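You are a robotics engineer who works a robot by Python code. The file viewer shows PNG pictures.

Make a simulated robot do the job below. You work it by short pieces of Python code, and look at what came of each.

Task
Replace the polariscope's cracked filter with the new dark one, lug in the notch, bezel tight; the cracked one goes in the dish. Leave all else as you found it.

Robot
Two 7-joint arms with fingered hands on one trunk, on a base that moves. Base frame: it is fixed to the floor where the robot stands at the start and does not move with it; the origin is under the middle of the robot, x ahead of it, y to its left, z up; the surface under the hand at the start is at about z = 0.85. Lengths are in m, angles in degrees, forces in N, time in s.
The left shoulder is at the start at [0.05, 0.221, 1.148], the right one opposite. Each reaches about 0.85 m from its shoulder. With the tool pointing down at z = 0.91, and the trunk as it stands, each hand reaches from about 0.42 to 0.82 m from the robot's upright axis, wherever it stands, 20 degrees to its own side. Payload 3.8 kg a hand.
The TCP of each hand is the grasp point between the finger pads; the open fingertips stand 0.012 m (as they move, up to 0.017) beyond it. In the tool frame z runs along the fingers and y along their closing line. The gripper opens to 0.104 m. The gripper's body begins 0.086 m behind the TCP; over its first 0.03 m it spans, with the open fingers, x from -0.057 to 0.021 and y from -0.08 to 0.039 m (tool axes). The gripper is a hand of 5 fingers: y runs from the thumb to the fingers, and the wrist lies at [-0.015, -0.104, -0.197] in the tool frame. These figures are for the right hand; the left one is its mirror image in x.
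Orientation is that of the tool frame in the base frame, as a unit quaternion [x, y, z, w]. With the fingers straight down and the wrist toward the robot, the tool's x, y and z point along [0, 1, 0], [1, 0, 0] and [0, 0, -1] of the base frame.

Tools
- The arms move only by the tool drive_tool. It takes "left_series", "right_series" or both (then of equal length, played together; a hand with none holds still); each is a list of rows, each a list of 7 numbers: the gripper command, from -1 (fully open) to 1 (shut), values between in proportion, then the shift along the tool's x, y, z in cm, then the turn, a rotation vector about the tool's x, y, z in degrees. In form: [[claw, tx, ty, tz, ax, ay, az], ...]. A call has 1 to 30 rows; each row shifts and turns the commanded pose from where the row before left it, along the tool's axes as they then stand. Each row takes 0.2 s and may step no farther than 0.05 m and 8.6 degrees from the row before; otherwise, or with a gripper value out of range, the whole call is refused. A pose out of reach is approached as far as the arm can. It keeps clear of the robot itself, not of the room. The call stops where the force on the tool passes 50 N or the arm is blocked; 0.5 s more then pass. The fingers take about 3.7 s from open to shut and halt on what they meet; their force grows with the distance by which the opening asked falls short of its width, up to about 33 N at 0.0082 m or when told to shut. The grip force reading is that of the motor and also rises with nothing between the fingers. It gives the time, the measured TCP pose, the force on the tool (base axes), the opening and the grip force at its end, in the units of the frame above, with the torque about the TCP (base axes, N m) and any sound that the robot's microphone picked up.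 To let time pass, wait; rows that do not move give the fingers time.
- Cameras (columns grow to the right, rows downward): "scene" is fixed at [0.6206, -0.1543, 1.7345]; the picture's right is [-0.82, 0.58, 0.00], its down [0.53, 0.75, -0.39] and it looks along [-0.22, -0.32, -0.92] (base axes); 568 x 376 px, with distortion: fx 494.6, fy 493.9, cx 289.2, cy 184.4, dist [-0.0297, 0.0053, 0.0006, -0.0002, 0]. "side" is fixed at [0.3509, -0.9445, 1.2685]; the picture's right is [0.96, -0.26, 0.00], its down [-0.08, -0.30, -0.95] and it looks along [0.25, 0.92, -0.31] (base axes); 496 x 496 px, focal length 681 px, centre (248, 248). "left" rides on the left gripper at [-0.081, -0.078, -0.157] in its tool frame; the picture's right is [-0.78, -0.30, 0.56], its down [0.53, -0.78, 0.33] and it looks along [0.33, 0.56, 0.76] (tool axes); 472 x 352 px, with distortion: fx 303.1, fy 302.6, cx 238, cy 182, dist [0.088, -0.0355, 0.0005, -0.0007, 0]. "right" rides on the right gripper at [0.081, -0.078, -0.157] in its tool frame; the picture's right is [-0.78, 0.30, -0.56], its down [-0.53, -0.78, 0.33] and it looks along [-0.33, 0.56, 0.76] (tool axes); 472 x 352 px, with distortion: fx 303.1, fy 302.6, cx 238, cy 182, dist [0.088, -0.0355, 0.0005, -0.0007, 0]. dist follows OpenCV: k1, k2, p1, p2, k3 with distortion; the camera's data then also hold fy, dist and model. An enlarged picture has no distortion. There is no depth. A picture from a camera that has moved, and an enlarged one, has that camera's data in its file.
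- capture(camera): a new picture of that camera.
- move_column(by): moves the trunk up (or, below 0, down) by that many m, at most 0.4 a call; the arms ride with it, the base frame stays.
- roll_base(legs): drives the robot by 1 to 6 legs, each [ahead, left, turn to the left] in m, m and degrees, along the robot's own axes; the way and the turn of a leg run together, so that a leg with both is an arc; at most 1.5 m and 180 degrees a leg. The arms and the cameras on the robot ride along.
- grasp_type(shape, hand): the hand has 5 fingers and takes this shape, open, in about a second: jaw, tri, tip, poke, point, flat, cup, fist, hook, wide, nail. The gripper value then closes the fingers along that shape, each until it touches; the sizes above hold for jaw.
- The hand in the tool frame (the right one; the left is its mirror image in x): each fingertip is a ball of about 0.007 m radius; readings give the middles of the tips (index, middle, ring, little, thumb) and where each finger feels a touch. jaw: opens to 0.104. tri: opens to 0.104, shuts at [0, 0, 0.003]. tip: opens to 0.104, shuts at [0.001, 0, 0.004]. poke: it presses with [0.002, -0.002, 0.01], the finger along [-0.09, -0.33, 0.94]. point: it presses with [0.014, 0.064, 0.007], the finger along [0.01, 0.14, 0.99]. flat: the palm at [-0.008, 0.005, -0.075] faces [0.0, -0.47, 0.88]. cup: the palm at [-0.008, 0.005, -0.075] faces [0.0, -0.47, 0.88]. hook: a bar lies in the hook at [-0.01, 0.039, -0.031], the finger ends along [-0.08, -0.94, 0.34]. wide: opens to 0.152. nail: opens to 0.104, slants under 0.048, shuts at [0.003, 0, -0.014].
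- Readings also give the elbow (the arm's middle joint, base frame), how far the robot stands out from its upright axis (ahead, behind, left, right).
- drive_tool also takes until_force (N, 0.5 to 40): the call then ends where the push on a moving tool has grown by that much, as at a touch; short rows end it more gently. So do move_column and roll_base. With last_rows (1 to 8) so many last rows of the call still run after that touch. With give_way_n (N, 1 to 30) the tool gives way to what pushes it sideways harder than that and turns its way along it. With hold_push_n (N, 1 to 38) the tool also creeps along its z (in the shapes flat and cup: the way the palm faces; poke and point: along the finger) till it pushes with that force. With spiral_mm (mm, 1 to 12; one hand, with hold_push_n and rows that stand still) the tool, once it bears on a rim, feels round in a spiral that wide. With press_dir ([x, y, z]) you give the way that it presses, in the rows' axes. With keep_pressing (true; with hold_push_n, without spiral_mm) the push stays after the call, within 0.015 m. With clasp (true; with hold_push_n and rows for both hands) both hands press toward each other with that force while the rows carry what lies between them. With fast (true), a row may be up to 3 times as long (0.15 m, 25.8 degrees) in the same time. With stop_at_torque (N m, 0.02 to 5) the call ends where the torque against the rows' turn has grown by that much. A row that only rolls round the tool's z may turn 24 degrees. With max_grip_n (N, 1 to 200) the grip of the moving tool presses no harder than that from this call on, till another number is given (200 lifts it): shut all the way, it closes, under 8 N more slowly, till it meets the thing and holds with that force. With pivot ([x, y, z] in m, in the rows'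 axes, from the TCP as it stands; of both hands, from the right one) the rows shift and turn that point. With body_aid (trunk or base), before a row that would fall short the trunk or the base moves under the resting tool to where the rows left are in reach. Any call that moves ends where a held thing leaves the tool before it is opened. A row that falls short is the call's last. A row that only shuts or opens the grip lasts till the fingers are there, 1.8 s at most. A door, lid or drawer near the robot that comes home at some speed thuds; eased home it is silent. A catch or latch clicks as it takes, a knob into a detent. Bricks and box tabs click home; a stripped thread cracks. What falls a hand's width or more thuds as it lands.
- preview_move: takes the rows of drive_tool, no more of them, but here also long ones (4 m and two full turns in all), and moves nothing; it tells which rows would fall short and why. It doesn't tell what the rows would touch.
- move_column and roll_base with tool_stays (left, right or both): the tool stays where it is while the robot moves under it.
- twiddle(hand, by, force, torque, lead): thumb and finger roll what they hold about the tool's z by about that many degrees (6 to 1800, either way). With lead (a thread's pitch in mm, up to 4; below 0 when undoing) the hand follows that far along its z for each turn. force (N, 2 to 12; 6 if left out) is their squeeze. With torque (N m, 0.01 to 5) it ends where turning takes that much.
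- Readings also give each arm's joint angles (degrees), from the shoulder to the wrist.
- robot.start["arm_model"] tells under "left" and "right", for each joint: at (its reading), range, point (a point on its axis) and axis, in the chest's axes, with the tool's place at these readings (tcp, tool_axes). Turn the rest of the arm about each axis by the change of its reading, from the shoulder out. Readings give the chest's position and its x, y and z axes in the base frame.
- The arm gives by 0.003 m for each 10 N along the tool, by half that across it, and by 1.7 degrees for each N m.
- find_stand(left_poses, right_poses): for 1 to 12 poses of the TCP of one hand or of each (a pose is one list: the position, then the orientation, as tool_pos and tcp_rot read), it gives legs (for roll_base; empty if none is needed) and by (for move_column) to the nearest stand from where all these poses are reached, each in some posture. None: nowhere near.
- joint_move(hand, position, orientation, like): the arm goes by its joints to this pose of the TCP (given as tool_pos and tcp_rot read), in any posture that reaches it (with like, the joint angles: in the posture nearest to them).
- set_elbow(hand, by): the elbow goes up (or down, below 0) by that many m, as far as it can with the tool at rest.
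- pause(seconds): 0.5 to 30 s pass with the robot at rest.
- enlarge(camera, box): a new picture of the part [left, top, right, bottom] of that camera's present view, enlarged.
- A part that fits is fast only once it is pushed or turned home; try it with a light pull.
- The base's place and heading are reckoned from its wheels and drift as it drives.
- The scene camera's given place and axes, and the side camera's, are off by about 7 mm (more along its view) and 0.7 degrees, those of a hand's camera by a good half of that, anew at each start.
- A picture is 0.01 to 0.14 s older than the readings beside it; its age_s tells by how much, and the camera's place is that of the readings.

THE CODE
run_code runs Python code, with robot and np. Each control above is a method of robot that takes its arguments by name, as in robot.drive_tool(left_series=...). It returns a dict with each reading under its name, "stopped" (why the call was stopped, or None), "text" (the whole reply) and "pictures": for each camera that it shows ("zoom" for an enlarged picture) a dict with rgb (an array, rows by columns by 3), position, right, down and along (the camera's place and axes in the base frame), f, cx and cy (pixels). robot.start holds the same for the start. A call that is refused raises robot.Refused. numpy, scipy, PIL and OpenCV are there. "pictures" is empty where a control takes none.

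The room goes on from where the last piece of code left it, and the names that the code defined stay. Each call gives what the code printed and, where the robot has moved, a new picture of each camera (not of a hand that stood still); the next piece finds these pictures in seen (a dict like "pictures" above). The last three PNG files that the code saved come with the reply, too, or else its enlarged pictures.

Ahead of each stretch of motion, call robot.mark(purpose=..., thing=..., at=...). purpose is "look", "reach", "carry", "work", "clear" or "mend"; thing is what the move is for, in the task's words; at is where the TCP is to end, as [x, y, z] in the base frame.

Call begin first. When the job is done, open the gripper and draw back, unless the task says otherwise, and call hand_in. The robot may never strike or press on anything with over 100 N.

Request:
begin()

```text
The code runs in /workdir/runs/start0.
time: 0.0
left_tool_pos: [0.4234, -0.0796, 1.111]
left_tcp_rot: [0.707, 0.707, 0.0, -0.001]
left_contact_force: [-0.1, 0.2, 0.1]
left_moment: [0.01, -0.01, 0.0]
left_finger_gap: 0.1039
left_finger_force: 0.1
left_shape: jaw
left_fingertips: [[-0.0057, 0.0584, 0.0032], [0.0112, 0.0581, 0.004], [0.0278, 0.0598, 0.0], [0.0434, 0.0574, -0.0194], [0.0008, -0.0588, 0.0019]]
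left_joint angles: [99.7, 7.7, -64.4, 105.5, 58.3, -115.2, 82.4]
left_elbow: [0.3443, 0.2316, 1.1709]
right_tool_pos: [0.3553, -0.4198, 1.0979]
right_tcp_rot: [0.707, 0.708, 0.0, 0.0]
right_contact_force: [-0.1, 0.1, -0.2]
right_moment: [-0.01, 0.03, 0.03]
right_finger_gap: 0.1037
right_finger_force: 0.0
right_shape: jaw
right_fingertips: [[0.006, 0.0582, 0.0028], [-0.0108, 0.0582, 0.004], [-0.028, 0.0587, 0.0006], [-0.0432, 0.0574, -0.0193], [0.0001, -0.0583, 0.0021]]
right_joint angles: [60.6, 131.4, -38.9, 127.8, 115.8, -54.2, 9.4]
right_elbow: [-0.0762, -0.4508, 1.2758]
trunk travel left (down, up): [-0.226, 0.23]
robot x, y, heading: [-0.0059, 0.0005, 0.0]
stands out: [0.5, 0.316, 0.3, 0.522]
chest position: [0.0104, -0.0004, 1.1533]
chest axes: [[0.9902, 0.0, -0.1397], [0.0, 1.0, 0.0001], [0.1397, -0.0001, 0.9902]]
at 0 s; pictures: scene, right, left, side
```

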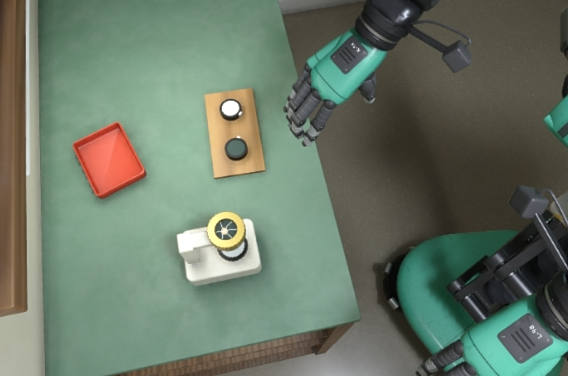

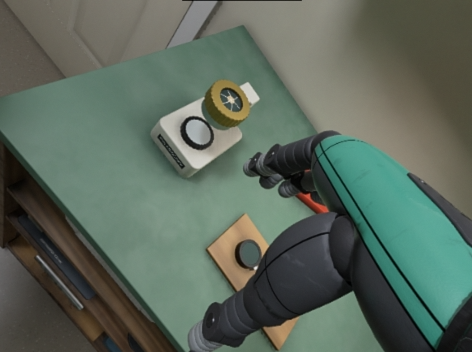

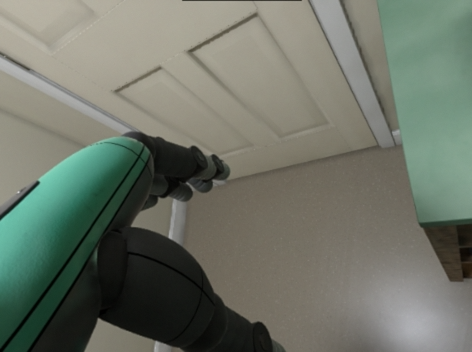

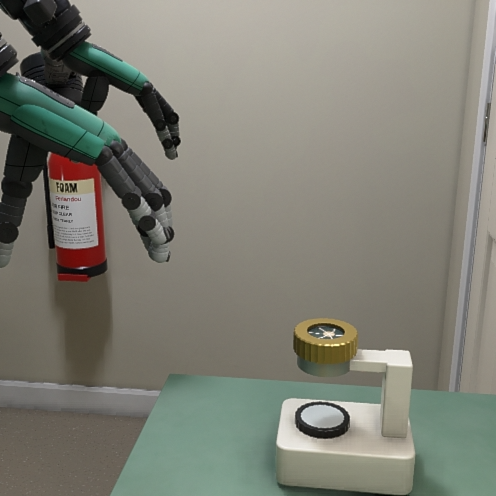

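```python
from PIL import Image
import cv2
def save(p,name): Image.fromarray(p['rgb']).save(name)
z1=robot.enlarge(camera='scene',box=[170,195,280,295])['pictures']['zoom']; save(z1,'a.png')
z2=robot.enlarge(camera='scene',box=[190,80,290,180])['pictures']['zoom']; save(z2,'b.png')
z3=robot.enlarge(camera='side',box=[275,295,385,405])['pictures']['zoom']; save(z3,'c.png')
for z in (z1,z2,z3): print({k:(v if k!='rgb' else v.shape) for k,v in z.items()})
print(robot.start['arm_model'])
print({k:{kk:vv for kk,vv in v.items() if kk!='rgb'} for k,v in robot.start['pictures'].items()})
```

```text
{'position': array([ 0.6206, -0.1543,  1.7345]), 'right': array([-0.8178,  0.5754,  0.    ]), 'down': array([ 0.5308,  0.7544, -0.3862]), 'along': array([-0.2222, -0.3158, -0.9224]), 'f': 1854.2, 'cx': 525.3, 'cy': -40.0, 'age_s': 0.026, 'rgb': (377, 568, 3)}
{'position': array([ 0.6206, -0.1543,  1.7345]), 'right': array([-0.8178,  0.5754,  0.    ]), 'down': array([ 0.5308,  0.7544, -0.3862]), 'along': array([-0.2222, -0.3158, -0.9224]), 'f': 1854.2, 'cx': 468.7, 'cy': 393.0, 'age_s': 0.026, 'rgb': (377, 568, 3)}
{'position': array([ 0.3509, -0.9445,  1.2685]), 'right': array([ 0.9647, -0.2632,  0.    ]), 'down': array([-0.0819, -0.3001, -0.9504]), 'along': array([ 0.2502,  0.9169, -0.3111]), 'f': 3072.4, 'cx': -121.7, 'cy': -211.9, 'age_s': 0.034, 'rgb': (496, 496, 3)}
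{'left': {'at': [99.73, 7.68, -64.44, 105.49, 58.26, -115.17, 82.44], 'range': [[-66.0, 170.0], [-23.0, 147.0], [-147.0, 147.0], [2.0, 144.0], [-164.0, 164.0], [-115.0, 115.0], [-172.0, 172.0]], 'point': [[0.0398, 0.1522, 0.0002], [0.0398, 0.2212, 0.0002], [0.1253, 0.2329, 0.0149], [0.3263, 0.2338, 0.0624], [0.3318, 0.1364, 0.1111], [0.2834, -0.0637, 0.1969], [0.3223, -0.0637, 0.158]], 'axis': [[0.0, -1.0, 0.0001], [-0.1693, 0.0001, 0.9856], [-0.9767, -0.1336, -0.1677], [0.2095, -0.4277, -0.8793], [0.2168, 0.8972, -0.3847], [-0.7006, -0.1314, -0.7013], [-0.7075, 0.0, 0.7067]], 'slides': [False, False, False, False, False, False, False], 'tcp': [0.4144, -0.0787, 0.0161], 'tool_axes': [[0.0, 1.0, 0.0], [0.9902, 0.0, 0.1397], [0.1397, 0.0, -0.9902]]}, 'right': {'at': [60.56, 131.41, -38.88, 127.84, 115.8, -54.24, 9.38], 'range': [[-66.0, 170.0], [-23.0, 147.0], [-147.0, 147.0], [2.0, 144.0], [-164.0, 164.0], [-115.0, 115.0], [-172.0, 172.0]], 'point': [[0.0398, -0.1519, 0.0003], [0.0398, -0.221, 0.0003], [-0.0107, -0.2867, 0.0287], [-0.105, -0.4523, 0.1084], [-0.0013, -0.4634, 0.1402], [0.2171, -0.4339, 0.1744], [0.256, -0.4339, 0.1355]], 'axis': [[0.0, -1.0, 0.0001], [-0.4914, -0.0001, -0.8709], [-0.576, -0.75, 0.3251], [-0.2001, 0.515, 0.8335], [0.9793, 0.1323, 0.1533], [0.1152, -0.9866, 0.1151], [0.7074, 0.0001, -0.7068]], 'slides': [False, False, False, False, False, False, False], 'tcp': [0.3481, -0.4189, -0.0063], 'tool_axes': [[-0.0001, 1.0, 0.0001], [0.9902, 0.0001, 0.1396], [0.1396, 0.0001, -0.9902]]}}
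{'scene': {'position': array([ 0.6206, -0.1543,  1.7345]), 'right': array([-0.8178,  0.5754,  0.    ]), 'down': array([ 0.5308,  0.7544, -0.3862]), 'along': array([-0.2222, -0.3158, -0.9224]), 'f': 494.6, 'cx': 289.2, 'cy': 184.4, 'fy': 493.9, 'dist': array([-0.0297,  0.0053,  0.0006, -0.0002,  0.    ]), 'model': 'radial', 'age_s': 0.026}, 'right': {'position': array([ 0.2762, -0.3378,  1.2548]), 'right': array([ 0.2968, -0.7762,  0.5563]), 'down': array([-0.7757, -0.5357, -0.3336]), 'along': array([ 0.557 , -0.3325, -0.7611]), 'f': 303.1, 'cx': 238.0, 'cy': 182.0, 'fy': 302.6, 'dist': array([ 0.088 , -0.0355,  0.0005, -0.0007,  0.    ]), 'model': 'radial', 'age_s': 0.035}, 'left': {'position': array([ 0.3477, -0.1621,  1.2674]), 'right': array([-0.2949, -0.7765, -0.5569]), 'down': array([-0.7773,  0.5339, -0.3328]), 'along': array([ 0.5557,  0.3348, -0.7611]), 'f': 303.1, 'cx': 238.0, 'cy': 182.0, 'fy': 302.6, 'dist': array([ 0.088 , -0.0355,  0.0005, -0.0007,  0.    ]), 'model': 'radial', 'age_s': 0.035}, 'side': {'position': array([ 0.3509, -0.9445,  1.2685]), 'right': array([ 0.9647, -0.2632,  0.    ]), 'down': array([-0.0819, -0.3001, -0.9504]), 'along': array([ 0.2502,  0.9169, -0.3111]), 'f': 681.4, 'cx': 248.0, 'cy': 248.0, 'age_s': 0.034}}
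at 0 s; pictures: a.png, b.png, c.png
```

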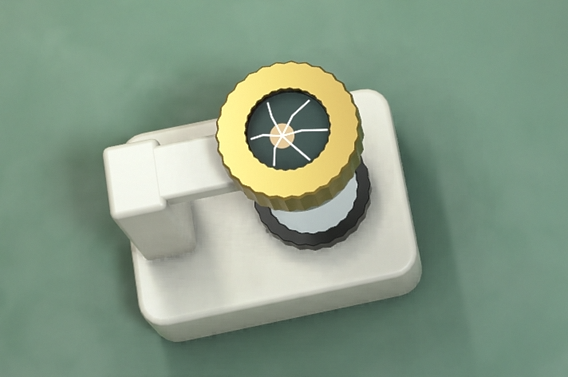

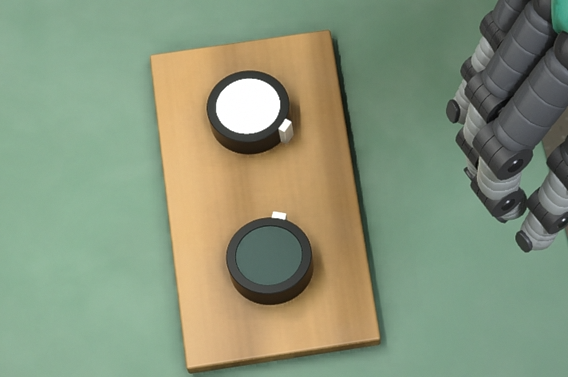

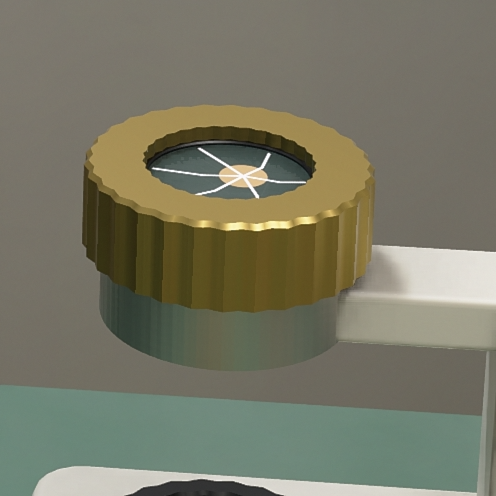

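```python
from scipy.spatial.transform import Rotation as Rot
from scipy.optimize import least_squares
def ray(p,u,v):
    if 'dist' in p:
        K=np.array([[p['f'],0,p['cx']],[0,p.get('fy',p['f']),p['cy']],[0,0,1]])
        x,y=cv2.undistortPoints(np.array([[[u,v]]],float),K,np.array(p['dist']))[0,0]
    else: x,y=(u-p['cx'])/p['f'],(v-p['cy'])/p['f']
    d=p['along']+x*p['right']+y*p['down']; return np.array(p['position']),d/np.linalg.norm(d)
def onz(p,u,v,z):
    o,d=ray(p,u,v); return o+d*(z-o[2])/d[2]
def tri(*obs):
    A=np.zeros((3,3));b=np.zeros(3);R=[ray(*o) for o in obs]
    for o,d in R:
        M=np.eye(3)-np.outer(d,d);A+=M;b+=M@o
    X=np.linalg.solve(A,b)
    return X,[np.linalg.norm(np.cross(X-o,d)) for o,d in R]
def proj(p,X):
    X=np.atleast_2d(X)-p['position']
    z=X@p['along'];x=X@p['right']/z;y=X@p['down']/z
    if 'dist' in p:
        k1,k2,p1,p2,k3=p['dist'];r=x*x+y*y;s=1+k1*r+k2*r*r
        x,y=x*s+2*p1*x*y+p2*(r+2*x*x),y*s+p1*(r+2*y*y)+2*p2*x*y
    return np.c_[p['cx']+p['f']*x,p['cy']+p.get('fy',p['f'])*y]
np.set_printoptions(precision=4,suppress=True,linewidth=150)
S0=robot.start['pictures']
r1=robot.enlarge(camera='right',box=[180,65,280,140])['pictures']['zoom']; save(r1,'a.png')
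r2=robot.enlarge(camera='right',box=[200,210,300,285])['pictures']['zoom']; save(r2,'b.png')
z4=robot.enlarge(camera='side',box=[250,300,446,496])['pictures']['zoom']; save(z4,'c.png')
print(tri((z1,282,135),(z3,243,176)))
```

```text
(array([ 0.5736, -0.4029,  0.9935]), [np.float64(0.0033587256901250703), np.float64(0.0033587256901250495)])
at 0 s; pictures: a.png, b.png, c.png
```

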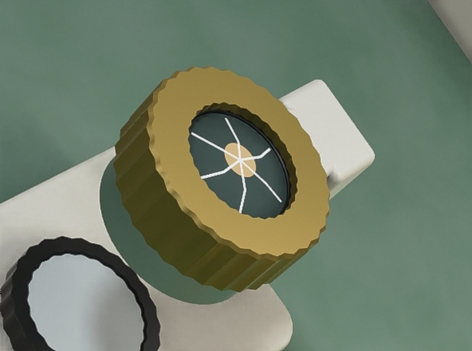

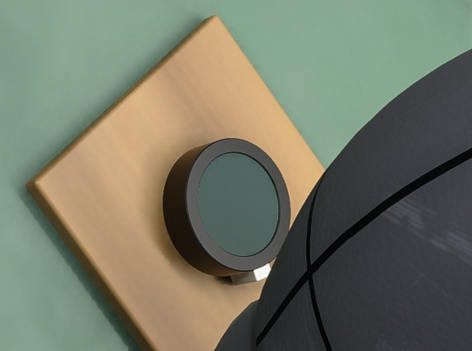

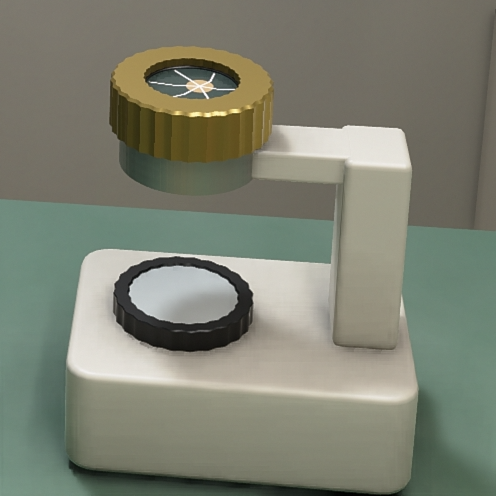

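```python
print('crack',tri((z1,282,135),(z3,243,176),(r1,240,160)))
print('crack sr',tri((z1,282,135),(r1,240,160)),tri((z3,243,176),(r1,240,160)))
print('dark top',tri((z2,269.5,255),(r2,238,204)))
print('board corners',tri((z2,187,369),(r2,214,15)),tri((z2,380,340),(r2,30,183)))
print('bezel top',tri((z1,287,129),(z3,230,166),(r1,240,161)))
print('lug',tri((z2,279,215),(r2,262,273)))
print('table corner',tri((S0['scene'],360,319),(S0['side'],170,374),(S0['right'],0,97)))
# sizes
for z in (0.995,1.0):
    print(z,np.linalg.norm(onz(z1,216,129,z)-onz(z1,358,129,z)),np.linalg.norm(onz(z3,84,166,z)-onz(z3,376,168,z)),np.linalg.norm(onz(z1,245,129,z)-onz(z1,329,129,z)))
print(np.linalg.norm(onz(z2,227,255,.875)-onz(z2,313,255,.875)))
z5=robot.enlarge(camera='scene',box=[55,110,165,210])['pictures']['zoom']; save(z5,'a.png')
z6=robot.enlarge(camera='scene',box=[215,128,260,170])['pictures']['zoom']; save(z6,'b.png')
z7=robot.enlarge(camera='scene',box=[270,50,400,160])['pictures']['zoom']; save(z7,'c.png')
```

```text
crack (array([ 0.5727, -0.4033,  0.9916]), [np.float64(0.0025241102975619508), np.float64(0.004645154406241144), np.float64(0.002603112156860573)])
crack sr (array([ 0.5703, -0.4031,  0.9902]), [np.float64(0.0002788937986931986), np.float64(0.00027889379869322956)]) (array([ 0.5748, -0.4035,  0.9908]), [np.float64(0.003411505279761054), np.float64(0.0034115052797609948)])
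dark top (array([ 0.4548, -0.5667,  0.8786]), [np.float64(0.0027740526602673503), np.float64(0.0027740526602673733)])
board corners (array([ 0.521 , -0.5453,  0.8604]), [np.float64(0.002293058544714922), np.float64(0.0022930585447154123)]) (array([ 0.4316, -0.5008,  0.8651]), [np.float64(0.0015283981593273632), np.float64(0.001528398159327424)])
bezel top (array([ 0.5698, -0.4031,  0.9941]), [np.float64(0.002411090971697346), np.float64(0.004678385838530785), np.float64(0.0027198415293707974)])
lug (array([ 0.4383, -0.583 ,  0.8787]), [np.float64(0.0031636544733703543), np.float64(0.0031636544733703066)])
table corner (array([ 0.4613, -0.1867,  0.8588]), [np.float64(0.01124221417022791), np.float64(0.005898487038280444), np.float64(0.013775019158697019)])
0.995 0.059137123141975945 0.060588393547755554 0.03498252354877452
1.0 0.05873727781985296 0.05948074467119685 0.034745995330053896
0.04460580232535477
at 0 s; pictures: a.png, b.png, c.png
```

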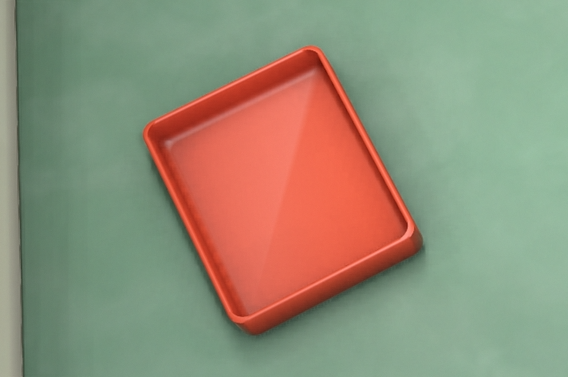

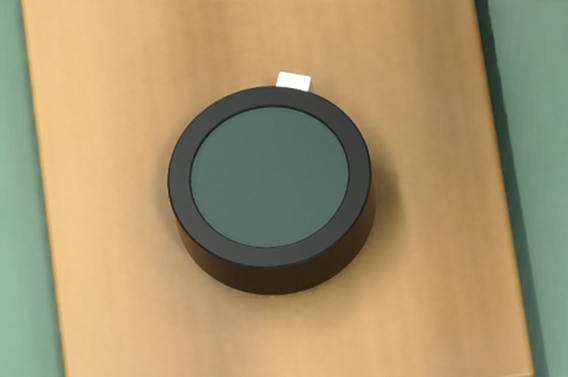

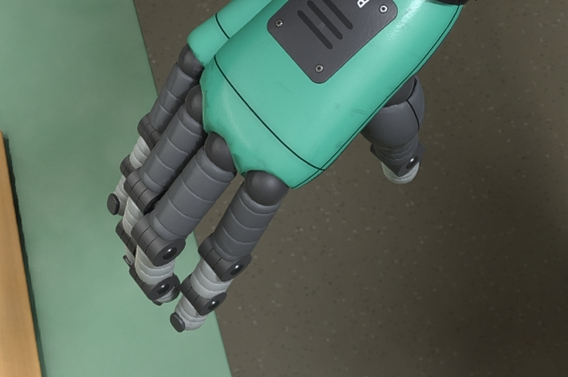

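```python
sc=S0['scene']
a=onz(sc,360,319,.85);b=onz(sc,278,0,.85);c=onz(sc,110,375,.85)
print(a,b,c,np.degrees(np.arctan2(*(b-a)[1::-1])),np.degrees(np.arctan2(*(c-a)[1::-1])))
dish=[onz(z5,u,v,.875) for u,v in [(143,128),(315,43),(418,233),(236,325)]];print(np.array(dish),np.mean(dish,0))
print('board',np.array([onz(z2,u,v,.86) for u,v in [(151,56),(330,31),(380,340),(187,369)]]))
print('white',onz(z2,248,106,.878))
print('pol base',np.array([onz(z1,u,v,.90) for u,v in [(385,87),(422,272),(143,322),(125,135)]]))
print('col top',np.array([onz(z1,u,v,.975) for u,v in [(103,148),(154,141),(166,209),(112,219)]]))
print(tri((z1,104,149),(z4,410,168)),tri((z1,112,218),(z4,403,129)),tri((z1,166,208),(z4,343,126)))
for i in range(1):
    print(tri((z1,104,149),(z4,410,168),(r1,375,158)),tri((z1,112,218),(z4,403,129),(r1,322,78)))
print(robot.start.keys())
```

```text
[ 0.4532 -0.1777  0.85  ] [ 0.1624 -0.8504  0.85  ] [ 0.8536 -0.3462  0.85  ] -113.37216071741845 -22.818757227763186
[[ 0.7115 -0.7638  0.875 ]
 [ 0.6144 -0.7576  0.875 ]
 [ 0.6231 -0.6281  0.875 ]
 [ 0.7217 -0.636   0.875 ]] [ 0.6677 -0.6964  0.875 ]
board [[ 0.4374 -0.7202  0.86  ]
 [ 0.3474 -0.6769  0.86  ]
 [ 0.4304 -0.5044  0.86  ]
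 [ 0.5207 -0.548   0.86  ]]
white [ 0.4151 -0.6518  0.878 ]
pol base [[ 0.5116 -0.4249  0.9   ]
 [ 0.5468 -0.341   0.9   ]
 [ 0.6625 -0.3945  0.9   ]
 [ 0.6245 -0.4753  0.9   ]]
col top [[ 0.6347 -0.4468  0.975 ]
 [ 0.6154 -0.437   0.975 ]
 [ 0.6265 -0.4084  0.975 ]
 [ 0.6472 -0.4178  0.975 ]]
(array([ 0.6374, -0.4482,  0.9738]), [np.float64(0.0030832242965568974), np.float64(0.003083224296556718)]) (array([ 0.6497, -0.4199,  0.9739]), [np.float64(0.002962423503634289), np.float64(0.0029624235036345608)]) (array([ 0.6292, -0.4108,  0.9735]), [np.float64(0.003280006749693439), np.float64(0.0032800067496933155)])
(array([ 0.6366, -0.448 ,  0.971 ]), [np.float64(0.0019625952644886746), np.float64(0.004942180846806186), np.float64(0.003443761446171958)]) (array([ 0.6489, -0.4202,  0.9715]), [np.float64(0.0019464227547460811), np.float64(0.004604349771143293), np.float64(0.0030783677791302463)])
dict_keys(['stopped', 'text', 'time', 'left_tool_pos', 'left_tcp_rot', 'left_contact_force', 'left_moment', 'left_finger_gap', 'left_finger_force', 'left_shape', 'left_fingertips', 'left_joint angles', 'left_elbow', 'right_tool_pos', 'right_tcp_rot', 'right_contact_force', 'right_moment', 'right_finger_gap', 'right_finger_force', 'right_shape', 'right_fingertips', 'right_joint angles', 'right_elbow', 'trunk travel left (down, up)', 'robot x, y, heading', 'stands out', 'chest position', 'chest axes', 'pictures', 'arm_model'])
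at 0 s; pictures: none, as the robot has not moved
```

```python
AM=robot.start['arm_model']
def fk(hand,q):
    m=AM[hand];R=np.eye(3);t=np.zeros(3);pts=[]
    for i in range(7):
        a=np.array(m['axis'][i]);p=np.array(m['point'][i])
        pts.append(R@p+t)
        Ri=Rot.from_rotvec(a/np.linalg.norm(a)*np.radians(q[i]-m['at'][i])).as_matrix()
        t=R@(p-Ri@p)+t;R=R@Ri
    return R@np.array(m['tcp'])+t,R@np.array(m['tool_axes']).T,np.array(pts)
def Rz(d): return Rot.from_euler('z',d,degrees=True).as_matrix()
R0=np.array([[0,1,0],[1,0,0],[0,0,-1.]]).T
def Rdown(yaw): return Rz(yaw)@R0
CP=np.array(robot.start['chest position'])-np.array([-0.0059,0.0005,0]);CR=np.array(robot.start['chest axes']).T
def ik(hand,p,R,q0,dz=0):
    pc=CR.T@(np.array(p)-CP-[0,0,dz]);Rc=CR.T@R
    lo,hi=np.array(AM[hand]['range']).T
    def f(q):
        a,B,_=fk(hand,q)
        return np.r_[(a-pc)*100,Rot.from_matrix(B@Rc.T).as_rotvec()*20,(q-q0)*0.002]
    s=least_squares(f,np.clip(q0,lo+3.1,hi-3.1),bounds=(lo+3,hi-3),max_nfev=60)
    return s.x,np.linalg.norm(s.fun[:6])
print(onz(sc,383,280,0.05),onz(sc,395,280,0.2))
import time
t0=time.time()
for hand,p in [('left',(0.56,0.08,0.99)),('left',(0.56,0.15,0.99)),('right',(0.56,0.08,0.99)),('right',(0.52,-0.12,0.88)),('right',(0.766,-0.15,0.88))]:
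    for sgn in (1,-1):
        q=np.array(AM[hand]['at'],float);last=None
        q,e=ik(hand,p,Rdown(0),q);q,e=ik(hand,p,Rdown(0),q)
        for y in range(0,200,10):
            q2,e=ik(hand,p,Rdown(sgn*y),q)
            if e>0.1: break
            q=q2;last=sgn*y
        print(hand,p,last,q.round())
print(time.time()-t0)
```

```text
[ 0.1566 -0.2559  0.05  ] [ 0.1673 -0.2252  0.2   ]
left (0.56, 0.08, 0.99) 120 [ 120.   -6. -133.   45.  124. -112.  157.]
left (0.56, 0.08, 0.99) -150 [ 103.    8.  -95.   32.  129. -112. -118.]
left (0.56, 0.15, 0.99) 140 [ 122.   -0. -143.   45.  137. -112.  166.]
left (0.56, 0.15, 0.99) -160 [ 115.    8. -137.   34.  159. -112. -142.]
right (0.56, 0.08, 0.99) None [-63. 144.  74. 112.  62. -55.  87.]
right (0.56, 0.08, 0.99) None [-63. 144.  74. 112.  62. -55.  87.]
right (0.52, -0.12, 0.88) 100 [-63. 143.  49.  84. 152. -54. -86.]
right (0.52, -0.12, 0.88) -20 [-63. 144.  57. 114.  57. -71. 108.]
right (0.766, -0.15, 0.88) None [-63. 144.  49.  80.  69. -27.  65.]
right (0.766, -0.15, 0.88) None [-63. 144.  49.  80.  69. -27.  65.]
1.8655500411987305
at 0 s; pictures: none, as the robot has not moved
```

```python
ST=dict(robot.start)
def pose(h,s=None):
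    s=s or ST
    return np.array(s[h+'_tool_pos'],float),Rot.from_quat(s[h+'_tcp_rot']).as_matrix()
def yaw_of(R): return np.degrees(np.arctan2(R[1,1],R[0,1]))
def rows_from(P0,poses,grips):
    p,R=P0;rows=[]
    for (p2,R2),g in zip(poses,grips):
        rows.append([float(g)]+list(map(float,R.T@(np.array(p2)-p)*100))+list(map(float,Rot.from_matrix(R.T@R2).as_rotvec(degrees=True))))
        p,R=np.array(p2),R2
    return rows
def prev(h,poses):
    r=robot.preview_move(**{h+'_series':rows_from(pose(h),poses,[-1]*len(poses))})
    return r['text']
print(prev('right',[((0.56,0.08,1.05),Rdown(30)),((0.56,0.08,0.99),Rdown(30)),((0.766,-0.15,0.95),Rdown(0)),((0.766,-0.15,0.87),Rdown(0)),((0.52,-0.12,0.95),Rdown(0)),((0.52,-0.12,0.875),Rdown(0))]))
print(prev('left',[((0.56,0.08,1.05),Rdown(-60)),((0.56,0.08,0.99),Rdown(-120)),((0.56,0.08,0.99),Rdown(-30)),((0.56,0.08,0.99),Rdown(60))]))
for hand,p in [('right',(0.56,0.08,0.99)),('right',(0.52,-0.12,0.88)),('right',(0.766,-0.15,0.88))]:
    for sgn in (1,-1):
        q=np.array([70,30,-60,90,60,-90,30],float);last=None
        q,e=ik(hand,p,Rdown(0),q);q,e=ik(hand,p,Rdown(0),q);q00=q
        for y in range(0,200,10):
            q2,e=ik(hand,p,Rdown(sgn*y),q)
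            if e>0.1: break
            q=q2;last=sgn*y
        print(hand,p,last,q.round(),q00.round())
```

```text
right hand would fall short: row 1, 2, 3, 4, 5 (row 1: the arm would meet the other arm; short by 0.181 m and 10.0 degrees; another posture of the arm reaches the last pose; with body_aid the robot looks for a place from which the rows are in reach)
right fingertips at the last pose, as now bent (base frame): [[0.578, -0.113, 0.873], [0.579, -0.131, 0.872], [0.578, -0.148, 0.876], [0.576, -0.163, 0.895], [0.461, -0.119, 0.874]]
every row is in reach
left fingertips at the last pose, as now bent (base frame): [[0.594, 0.128, 0.988], [0.58, 0.137, 0.986], [0.566, 0.147, 0.99], [0.551, 0.151, 1.009], [0.531, 0.029, 0.989]]
right (0.56, 0.08, 0.99) 120 [ 91.  -7. -52.  33.  90. -99. -79.] [ 82.   6. -65.  86.  36. -97.  65.]
right (0.56, 0.08, 0.99) -70 [ 106.  -20.  -97.   40.   73. -112.  123.] [ 82.   6. -65.  86.  36. -97.  65.]
right (0.52, -0.12, 0.88) 190 [  97.   13. -103.   51.  115. -112. -151.] [ 58.  44. -58. 117.  33. -85.  60.]
right (0.52, -0.12, 0.88) -120 [ 115.    5. -132.   68.  118.  -98.  169.] [ 58.  44. -58. 117.  33. -85.  60.]
right (0.766, -0.15, 0.88) 20 [ 86.   6. -55.  18.  63. -52. -14.] [ 84.  10. -63.  32.  49. -56.  23.]
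right (0.766, -0.15, 0.88) -20 [ 86.   3. -68.  25.  39. -61.  47.] [ 84.  10. -63.  32.  49. -56.  23.]
at 0 s; pictures: scene, side
```

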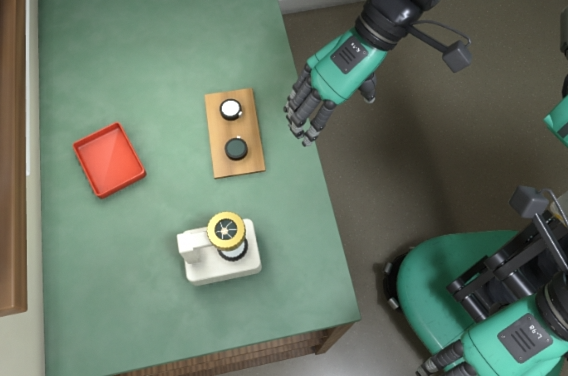

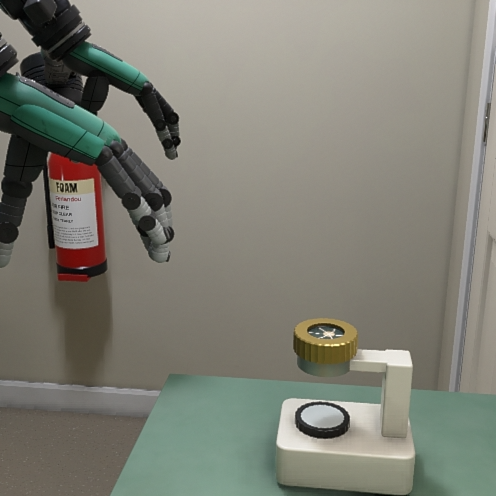

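```python
def upd(r):
    global ST
    for k,v in r.items():
        if k!='pictures': ST[k]=v
    return r
def brief(r,h):
    p,R=pose(h,r)
    print('t',r['time'],'stop',r['stopped'],'|',h,p,'yaw %.1f'%yaw_of(R),'zax',R[:,2].round(3),'F',r[h+'_contact_force'],'M',r[h+'_moment'],'gap',r[h+'_finger_gap'],'gf',r[h+'_finger_force'])
th=np.radians(-23);V=np.array([[np.sin(th),-(1-np.cos(th))],[1-np.cos(th),np.sin(th)]])/th
leg=np.linalg.solve(V,np.array([0.030,-0.241])-[-0.0059,0.0005]);print(leg)
robot.mark(purpose='reach',thing='bezel',at=[0.571,-0.403,0.99])
r=upd(robot.roll_base(legs=[[float(leg[0]),float(leg[1]),-23]]));print(r['text'])
```

```text
[ 0.0839 -0.231 ]
time: 1.9
left_tool_pos: [0.3947, -0.483, 1.1123]
left_tcp_rot: [0.836, 0.549, -0.001, 0.0]
left_contact_force: [0.3, 1.4, 0.5]
left_moment: [-0.02, -0.01, 0.0]
left_finger_gap: 0.1039
left_finger_force: 0.0
left_shape: jaw
left_fingertips: [[-0.0057, 0.0584, 0.0032], [0.0112, 0.0581, 0.004], [0.0278, 0.0598, 0.0], [0.0434, 0.0574, -0.0194], [0.0008, -0.0588, 0.0019]]
left_joint angles: [99.8, 7.7, -64.4, 105.5, 58.3, -115.2, 82.4]
left_elbow: [0.4424, -0.1682, 1.1724]
right_tool_pos: [0.1956, -0.7673, 1.0987]
right_tcp_rot: [0.836, 0.549, 0.0, 0.001]
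right_contact_force: [0.6, 0.7, 0.1]
right_moment: [-0.04, 0.0, 0.01]
right_finger_gap: 0.1037
right_finger_force: 0.1
right_shape: jaw
right_fingertips: [[0.006, 0.0582, 0.0028], [-0.0108, 0.0582, 0.004], [-0.028, 0.0587, 0.0006], [-0.0432, 0.0574, -0.0193], [0.0001, -0.0583, 0.0021]]
right_joint angles: [60.6, 131.4, -38.8, 127.8, 115.8, -54.3, 9.4]
right_elbow: [-0.2144, -0.6314, 1.2765]
trunk travel left (down, up): [-0.226, 0.23]
robot x, y, heading: [0.036, -0.2423, -23.6]
stands out: [0.499, 0.376, 0.332, 0.519]
chest position: [0.0478, -0.2477, 1.153]
chest axes: [[0.9085, -0.3939, -0.1393], [0.3975, 0.9176, -0.0023], [0.1287, -0.0533, 0.9903]]
at 2 s; pictures: scene, right, left, side
```

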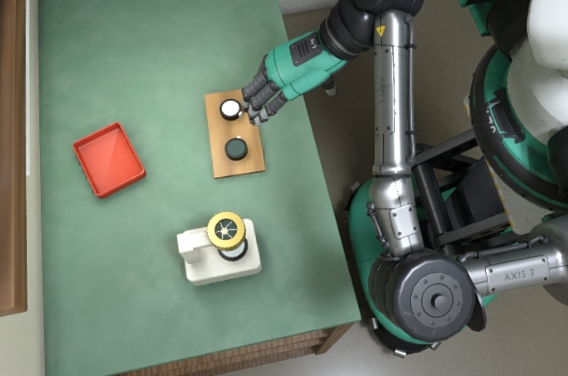

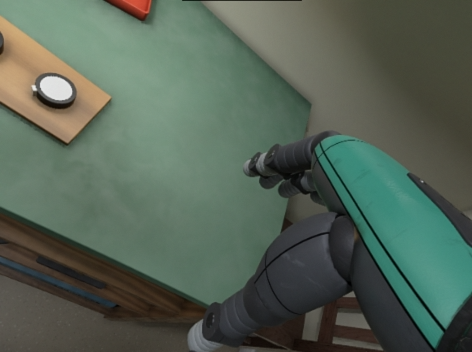

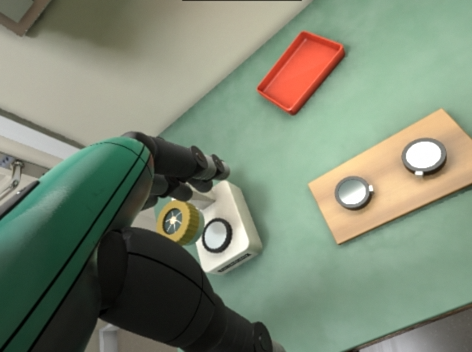

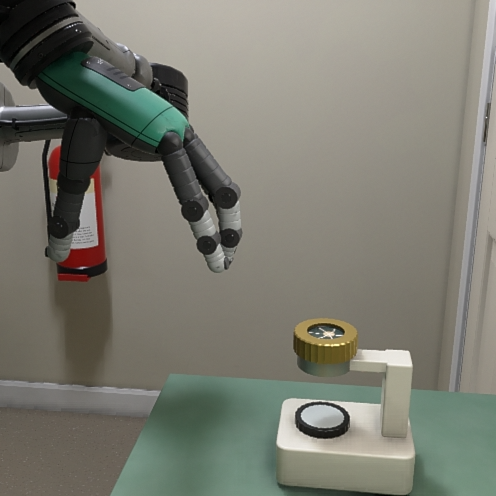

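```python
def zoom(cam,box,name=None):
    r=robot.enlarge(camera=cam,box=[int(round(b)) for b in box]);p=r['pictures']['zoom'];p['cam']=cam
    if cam in('left','right'): p['tool']=pose(cam)
    if name: save(p,name)
    return p
S1=dict(seen)
l1=zoom('left',[138,193,218,253],'a.png');l2=zoom('left',[300,100,472,250],'b.png');l3=zoom('left',[315,163,395,223],'c.png')
r3=zoom('right',[0,50,130,150])
print(proj(l1,[0.5727,-0.4033,0.9916]),proj(l3,[0.4548,-0.5667,0.8786]))
```

```text
[[217.677  158.1368]] [[210.7794 184.5309]]
at 2 s; pictures: a.png, b.png, c.png
```

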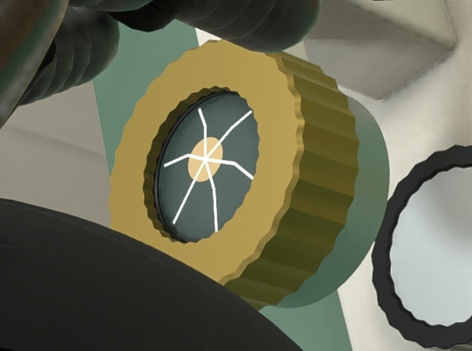

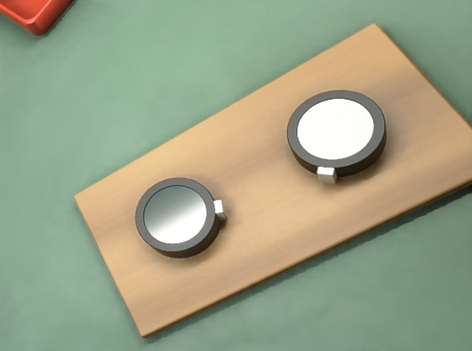

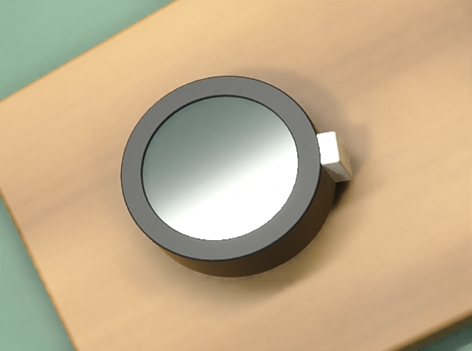

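```python
from scipy.spatial.transform import Slerp
from scipy.interpolate import PchipInterpolator
def g_of(gap): return float(np.clip(1-2*gap/0.104,-1,1))
def path(P0,wps,step=0.04,ang=8.0,nmin=2):
    ps=[P0[0]]+[np.array(w[0],float) for w in wps];Rs=[P0[1]]+[w[1] for w in wps]
    d=[max(np.linalg.norm(ps[i+1]-ps[i])/step,np.degrees(Rot.from_matrix(Rs[i].T@Rs[i+1]).magnitude())/ang,1e-3) for i in range(len(wps))]
    s=np.r_[0,np.cumsum(d)];n=max(nmin,int(np.ceil(s[-1]+1)))
    pi=PchipInterpolator(s,np.array(ps));sl=Slerp(s,Rot.from_matrix(np.array(Rs)))
    while True:
        w=np.ones(n)
        if n>2: w[0]=w[-1]=0.5
        t=np.clip(np.cumsum(w)/w.sum()*s[-1],0,s[-1])
        out=[(pi(x),sl(x).as_matrix()) for x in t]
        if np.linalg.norm(np.diff(np.array([ps[0]]+[o[0] for o in out]),axis=0),axis=1).max()<0.049: return out
        n+=1
GR={'left':-1,'right':-1}
def mk(h,wps,g=None,**kw):
    P=path(pose(h),wps,**kw);g=GR[h] if g is None else g
    return rows_from(pose(h),P,[g]*len(P))
def drive(h,rows,**kw):
    r=upd(robot.drive_tool(**{h+'_series':rows},**kw));GR[h]=rows[-1][0];brief(r,h)
    for l in r['text'].split('\n'):
        if not l.startswith(('time','left_','right_','trunk','robot x','stands','chest')): print('  >',l)
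    return r
B=np.array([0.573,-0.402]);HD=-23.6
rows=mk('left',[((B[0],B[1],1.045),Rdown(HD-105))],g=g_of(0.085));print(len(rows))
print(robot.preview_move(left_series=rows)['text'])
robot.mark(purpose='reach',thing='bezel',at=[0.573,-0.402,0.99])
r=upd(robot.grasp_type(shape='tri',hand='left'))
r=drive('left',mk('left',[((B[0],B[1],1.045),Rdown(HD-105))],g=g_of(0.085)));print(r['text'])
```

```text
15
every row is in reach
left fingertips at the last pose, as now bent (base frame): [[0.532, -0.446, 1.042], [0.544, -0.457, 1.041], [0.557, -0.469, 1.045], [0.57, -0.476, 1.064], [0.609, -0.358, 1.043]]
t 6.4 stop None | left [ 0.573  -0.4008  1.0457] yaw -128.6 zax [-0.002 -0.006 -1.   ] F [0.1, 0.1, 0.0] M [0.02, -0.03, 0.01] gap 0.0843 gf 0.1
  > left joints allow a turn about the tool's z of: [30.0, -220.0]
time: 6.4
left_tool_pos: [0.573, -0.4008, 1.0457]
left_tcp_rot: [0.944, -0.331, 0.0, 0.003]
left_contact_force: [0.1, 0.1, 0.0]
left_moment: [0.02, -0.03, 0.01]
left_finger_gap: 0.0843
left_finger_force: 0.1
left_shape: tri
left_fingertips: [[-0.0087, 0.0512, 0.003], [0.0086, 0.0486, 0.0032], [0.0251, -0.0066, -0.0549], [0.037, -0.0078, -0.0616], [-0.0006, -0.0498, 0.003]]
left_joint angles: [89.5, 23.3, -55.8, 64.2, 103.4, -97.9, -61.5]
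left_elbow: [0.4641, -0.0858, 1.1235]
right_tool_pos: [0.1948, -0.77, 1.098]
right_tcp_rot: [0.836, 0.549, 0.0, 0.0]
right_contact_force: [0.4, 0.1, -0.9]
right_moment: [0.03, -0.04, -0.03]
right_finger_gap: 0.1037
right_finger_force: 0.0
right_shape: jaw
right_fingertips: [[0.006, 0.0582, 0.0028], [-0.0108, 0.0582, 0.004], [-0.028, 0.0587, 0.0006], [-0.0432, 0.0574, -0.0193], [0.0001, -0.0583, 0.0021]]
right_joint angles: [60.5, 131.4, -38.8, 127.8, 115.8, -54.3, 9.4]
right_elbow: [-0.2144, -0.6314, 1.2765]
left joints allow a turn about the tool's z of: [30.0, -220.0]
trunk travel left (down, up): [-0.226, 0.23]
robot x, y, heading: [0.036, -0.2422, -23.6]
stands out: [0.653, 0.375, 0.394, 0.522]
chest position: [0.0462, -0.2488, 1.1531]
chest axes: [[0.9089, -0.393, -0.1397], [0.3969, 0.9178, 0.0], [0.1282, -0.0554, 0.9902]]
at 6 s; pictures: scene, left, side
```

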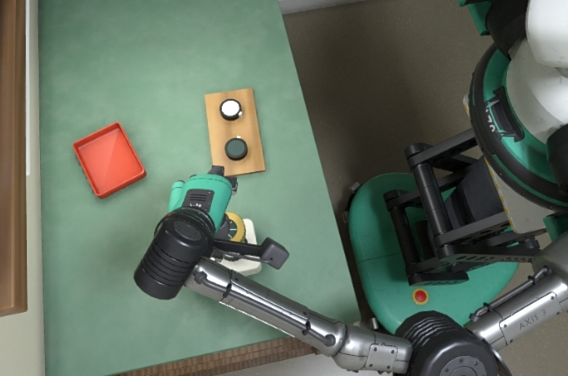

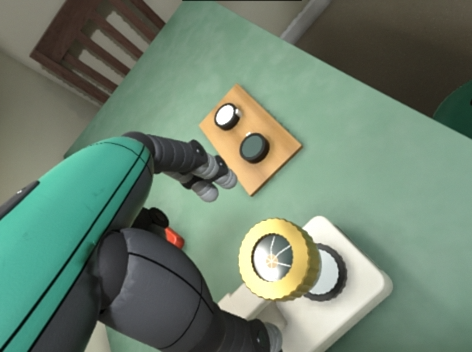

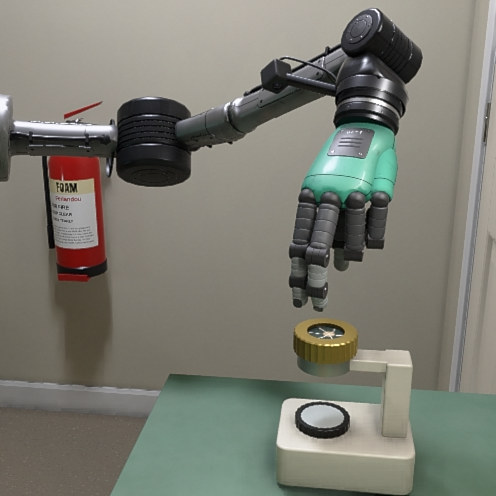

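```python
l4=zoom('left',[215,210,345,308],'a.png');l5=zoom('left',[175,80,335,200],'b.png');s2=zoom('side',[265,250,395,380],'c.png')
p,R=pose('left');tips=np.array(ST['left_fingertips'])@R.T+p;tips2=tips.copy();print(tips,proj(s2,tips))
```

```text
[[ 0.5342 -0.4354  1.043 ]
 [ 0.5494 -0.4441  1.0428]
 [ 0.5968 -0.411   1.1006]
 [ 0.6069 -0.4175  1.1073]
 [ 0.6036 -0.3615  1.0424]] [[ 126.2315  199.973 ]
 [ 203.5924  208.5113]
 [ 352.6513  -96.7748]
 [ 406.1029 -120.5258]
 [ 286.762    67.2192]]
at 6 s; pictures: a.png, b.png, c.png
```

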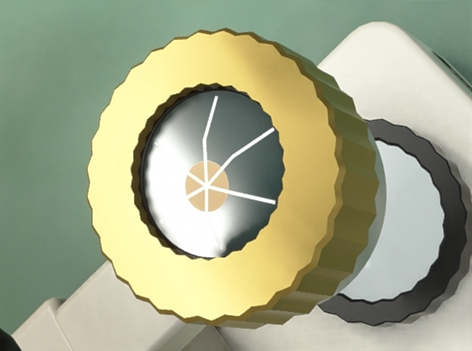

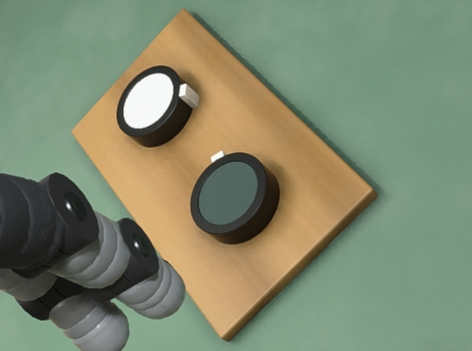

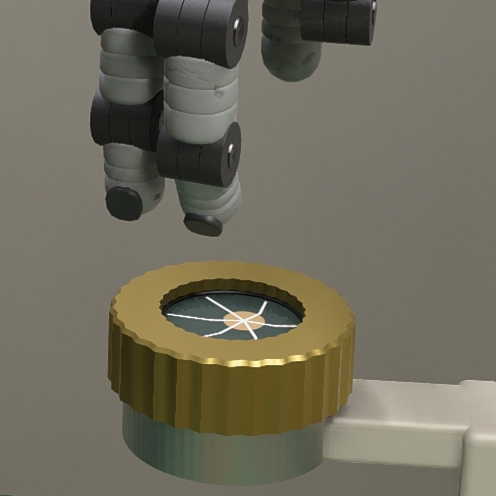

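```python
for p in (z1,z2,z5,z6,z7): p['cam']='scene'
for p in (z3,z4): p['cam']='side'
for p in (r1,r2): p['cam']='right';p['pre']=True
CAMS=['scene','side','left','right']
CAL=np.zeros(27)
def cor(p,c=None):
    c=CAL if c is None else c
    i=CAMS.index(p['cam'])*6
    A=np.array([p['right'],p['down'],p['along']]).T
    o=p['position']+A@c[i:i+3];A=A@Rot.from_rotvec(c[i+3:i+6]).as_matrix()
    if p.get('pre'):
        Q=Rz(np.degrees(c[26]));o=Q@o+[c[24],c[25],0];A=Q@A
    q=dict(p);q.update(position=o,right=A[:,0],down=A[:,1],along=A[:,2]);return q
OBS={'crack':[(z1,282,135),(z3,243,176),(r1,240,160),(l1,205.5,159),(l4,206.5,186)],
'dark':[(z6,269.5,175.5),(r2,238,204),(l3,220.5,167),(l5,228,192.5)],
'white':[(z2,248,106),(l2,335.5,128),(l5,148,99.5)],
'lug':[(z6,294,81),(r2,262,272),(l3,328.5,148),(l5,217,156)],
'bA':[(z2,187,369),(r2,214,17),(l2,75,196),(l5,225,338)],
'bB':[(z2,380,340),(r2,30,184),(l2,142,334),(l5,374,192)],
'bC':[(z2,151,56),(l2,374,24),(l5,72,131)],
'bD':[(z2,330,31),(l5,183,9)]}
KN=[(s2,291,54,tips2[4],.0012),(s2,134,186,tips2[0],.002),(s2,210,197,tips2[1],.002)]
def bundle():
    global CAL,PT
    names=list(OBS);X0=np.array([tri(*[(cor(p),u,v) for p,u,v in OBS[n]])[0] for n in names])
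    sig=np.r_[[.004,.004,.007,.008,.008,.008]*2,[.0025,.0025,.004,.005,.005,.005]*2,.004,.004,.008]
    def f(x):
        c=x[:27];X=x[27:].reshape(-1,3);res=list(c/sig)
        def rr(p,u,v,P,s):
            q=cor(p,c);d=np.linalg.norm(P-q['position'])
            return (proj(q,P)[0]-[u,v])/q['f']*d/s
        for n,P in zip(names,X):
            for p,u,v in OBS[n]: res+=list(rr(p,u,v,P,.001 if n[0]=='b' else .0005))
        for p,u,v,P,s in KN: res+=list(rr(p,u,v,P,s))
        return np.array(res)
    s=least_squares(f,np.r_[CAL,X0.ravel()],x_scale=.005)
    CAL=s.x[:27];PT=dict(zip(names,s.x[27:].reshape(-1,3)))
    sd=np.sqrt(np.diag(np.linalg.inv(s.jac.T@s.jac)))[27:].reshape(-1,3)
    for n,e in zip(names,sd): print(n,PT[n],e)
    print(CAL[:24].reshape(4,6),CAL[24:],'rms',np.sqrt(np.mean(s.fun[27:]**2)),'max',np.abs(s.fun[27:]).max())
bundle()
def circ(p,uv,z):
    P=np.array([onz(cor(p),u,v,z)[:2] for u,v in uv])
    s=np.linalg.lstsq(np.c_[2*P,np.ones(len(P))],(P**2).sum(1),rcond=None)[0];r=np.sqrt(s[2]+s[0]**2+s[1]**2)
    return s[:2],round(r,4),round(np.std(np.linalg.norm(P-s[:2],axis=1)),4)
for z in (.992,.995,.998):
    print(z,circ(l4,[(210,87),(283,170),(215,259),(134,180),(155,115),(262,110),(155,235),(263,235)],z),circ(z3,[(143,163),(230,127),(316,163),(230,199)],z),circ(z1,[(245,129),(287,88),(330,129),(287,170)],z))
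```

```text
crack [ 0.5763 -0.4058  0.9905] [0.0006 0.0007 0.0013]
dark [ 0.4598 -0.5752  0.8712] [0.0007 0.0007 0.0022]
white [ 0.4204 -0.6564  0.872 ] [0.001  0.0013 0.0023]
lug [ 0.443  -0.5913  0.8719] [0.0008 0.0008 0.0022]
bA [ 0.5263 -0.5523  0.8547] [0.0007 0.0009 0.0025]
bB [ 0.4371 -0.5092  0.8544] [0.0009 0.0007 0.0025]
bC [ 0.4436 -0.7213  0.8583] [0.0012 0.0019 0.0028]
bD [ 0.3546 -0.6788  0.8578] [0.0021 0.0032 0.0041]
[[-0.0035 -0.0005  0.0055 -0.0031 -0.0043  0.005 ]
 [-0.0006  0.001  -0.0015 -0.004  -0.0001 -0.0027]
 [ 0.0027 -0.0043  0.0041 -0.0027  0.0001  0.0011]
 [ 0.0022 -0.0009 -0.0073 -0.0005  0.0058 -0.0039]] [-0.0006 -0.0006  0.0003] rms 0.39729536370302343 max 1.3552597248935208
0.992 (array([ 0.574 , -0.4066]), np.float64(0.0177), np.float64(0.0002)) (array([ 0.5746, -0.4014]), np.float64(0.0178), np.float64(0.0002)) (array([ 0.5729, -0.4061]), np.float64(0.0177), np.float64(0.0001))
0.995 (array([ 0.5737, -0.4049]), np.float64(0.0174), np.float64(0.0002)) (array([ 0.5722, -0.4073]), np.float64(0.0176), np.float64(0.0002)) (array([ 0.5731, -0.4051]), np.float64(0.0177), np.float64(0.0001))
0.998 (array([ 0.5734, -0.4033]), np.float64(0.0172), np.float64(0.0002)) (array([ 0.5697, -0.4133]), np.float64(0.0174), np.float64(0.0002)) (array([ 0.5733, -0.4041]), np.float64(0.0176), np.float64(0.0001))
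at 6 s; pictures: none, as the robot has not moved
```

```python
B=np.array([0.5735,-0.4055])
def hold(g,n=1): return [[g,0,0,0,0,0,0]]*n
robot.mark(purpose='reach',thing='bezel',at=[B[0],B[1],0.9875])
r=drive('left',mk('left',[((B[0],B[1],1.02),Rdown(HD-105)),((B[0],B[1],0.9875),Rdown(HD-105))],g=g_of(0.078),step=0.02))
print(r['left_fingertips'])
l6=zoom('left',[160,150,320,270],'a.png');s3=zoom('side',[265,280,395,410],'b.png')
```

```text
t 7.7 stop None | left [ 0.5731 -0.4067  0.9879] yaw -128.4 zax [ 0.001  0.004 -1.   ] F [-0.1, 0.0, -0.7] M [-0.01, 0.01, 0.02] gap 0.0807 gf 0.1
  > left joints allow a turn about the tool's z of: [40.0, -230.0]
[[-0.0085, 0.0451, 0.004], [0.0078, 0.046, 0.0048], [0.0251, -0.0066, -0.0549], [0.0364, -0.0083, -0.062], [0.0004, -0.047, 0.0027]]
at 8 s; pictures: scene, left, side, a.png, b.png
```

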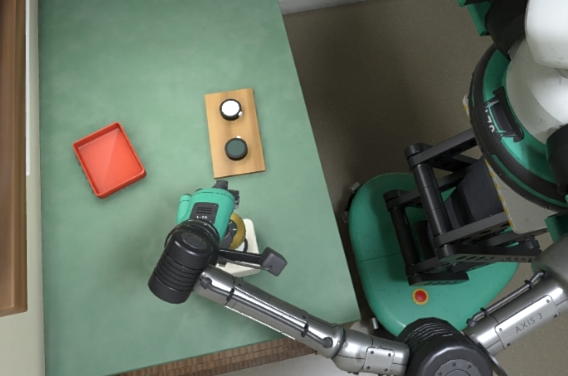

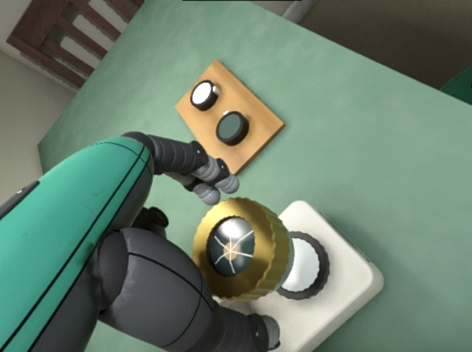

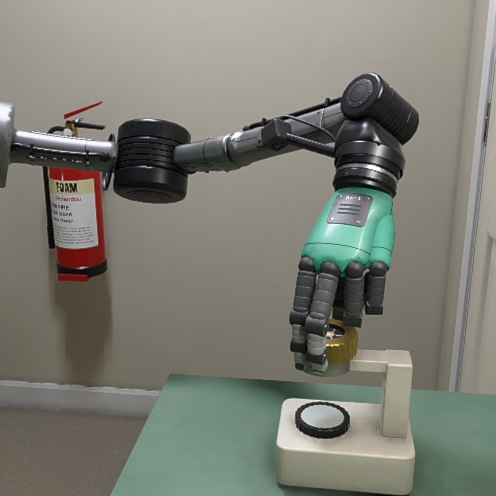

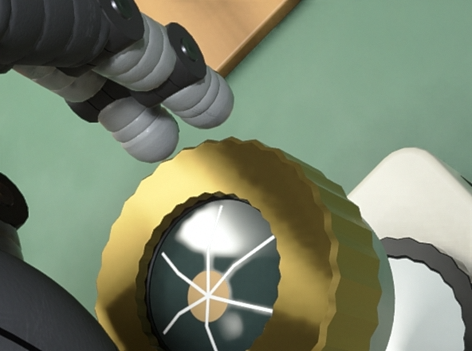

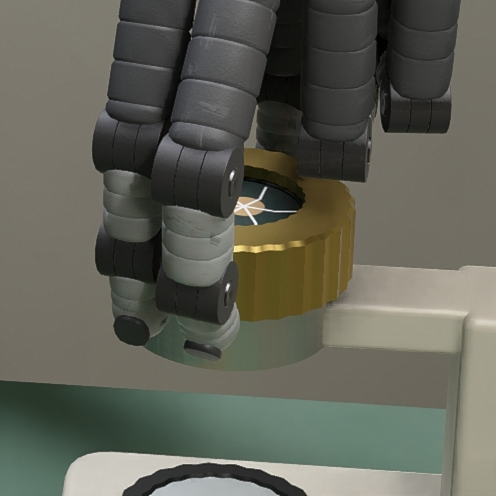

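```python
OBS['crack'].append((l6,208.5,295.5))
p,R=pose('left');tips3=np.array(ST['left_fingertips'])@R.T+p
print(proj(cor(l6),tips3[:2]),proj(cor(s3),tips3[:2]),proj(cor(l6),PT['crack']))
robot.mark(purpose='reach',thing='bezel',at=[B[0],B[1],0.988])
r=drive('left',hold(g_of(0.05),2),max_grip_n=25)
print(r['text'])
```

```text
[[198.9896  93.0459]
 [149.1581 127.0208]] [[140.5197 307.3401]
 [206.5381 325.6149]] [[206.8779 289.5365]]
t 9.4 stop None | left [ 0.5733 -0.4059  0.9858] yaw -128.4 zax [ 0.001  0.004 -1.   ] F [0.3, -2.2, -0.4] M [0.0, 0.02, 0.03] gap 0.0522 gf 6.5
  > left joints allow a turn about the tool's z of: [40.0, -230.0]
time: 9.4
left_tool_pos: [0.5733, -0.4059, 0.9858]
left_tcp_rot: [0.944, -0.329, 0.0, -0.002]
left_contact_force: [0.3, -2.2, -0.4]
left_mean force: [-0.48, -1.06, -0.08]
left_moment: [0.0, 0.02, 0.03]
left_finger_gap: 0.0522
left_finger_force: 6.5
left_shape: tri
left_fingertips: [[-0.0086, 0.0338, 0.0036], [0.0076, 0.034, 0.0041], [0.0255, -0.0067, -0.0635], [0.0361, -0.0069, -0.0676], [0.0004, -0.0353, 0.003]]
left_touch: [[-0.0084, 0.0293, 0.0047], [0.0069, 0.0286, 0.004], -, -, [-0.0011, -0.0299, 0.0034]]
left_joint angles: [84.6, 24.5, -58.7, 66.3, 101.8, -92.8, -64.0]
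left_elbow: [0.4561, -0.0811, 1.0955]
right_tool_pos: [0.1948, -0.7705, 1.0978]
right_tcp_rot: [0.836, 0.549, 0.0, 0.0]
right_contact_force: [0.5, 0.0, -0.8]
right_mean force: [-0.19, -0.05, -0.01]
right_moment: [0.0, -0.01, -0.04]
right_finger_gap: 0.1037
right_finger_force: 0.0
right_shape: jaw
right_fingertips: [[0.006, 0.0582, 0.0028], [-0.0108, 0.0582, 0.004], [-0.028, 0.0587, 0.0006], [-0.0432, 0.0574, -0.0193], [0.0001, -0.0583, 0.0021]]
right_joint angles: [60.6, 131.4, -38.7, 127.7, 115.9, -54.4, 9.3]
right_elbow: [-0.2135, -0.6282, 1.2753]
left joints allow a turn about the tool's z of: [40.0, -230.0]
trunk travel left (down, up): [-0.226, 0.23]
robot x, y, heading: [0.036, -0.2422, -23.6]
stands out: [0.654, 0.375, 0.398, 0.522]
chest position: [0.0476, -0.2491, 1.1523]
chest axes: [[0.9087, -0.393, -0.1407], [0.397, 0.9178, 0.0004], [0.1289, -0.0562, 0.9901]]
at 9 s; pictures: scene, left, side
```

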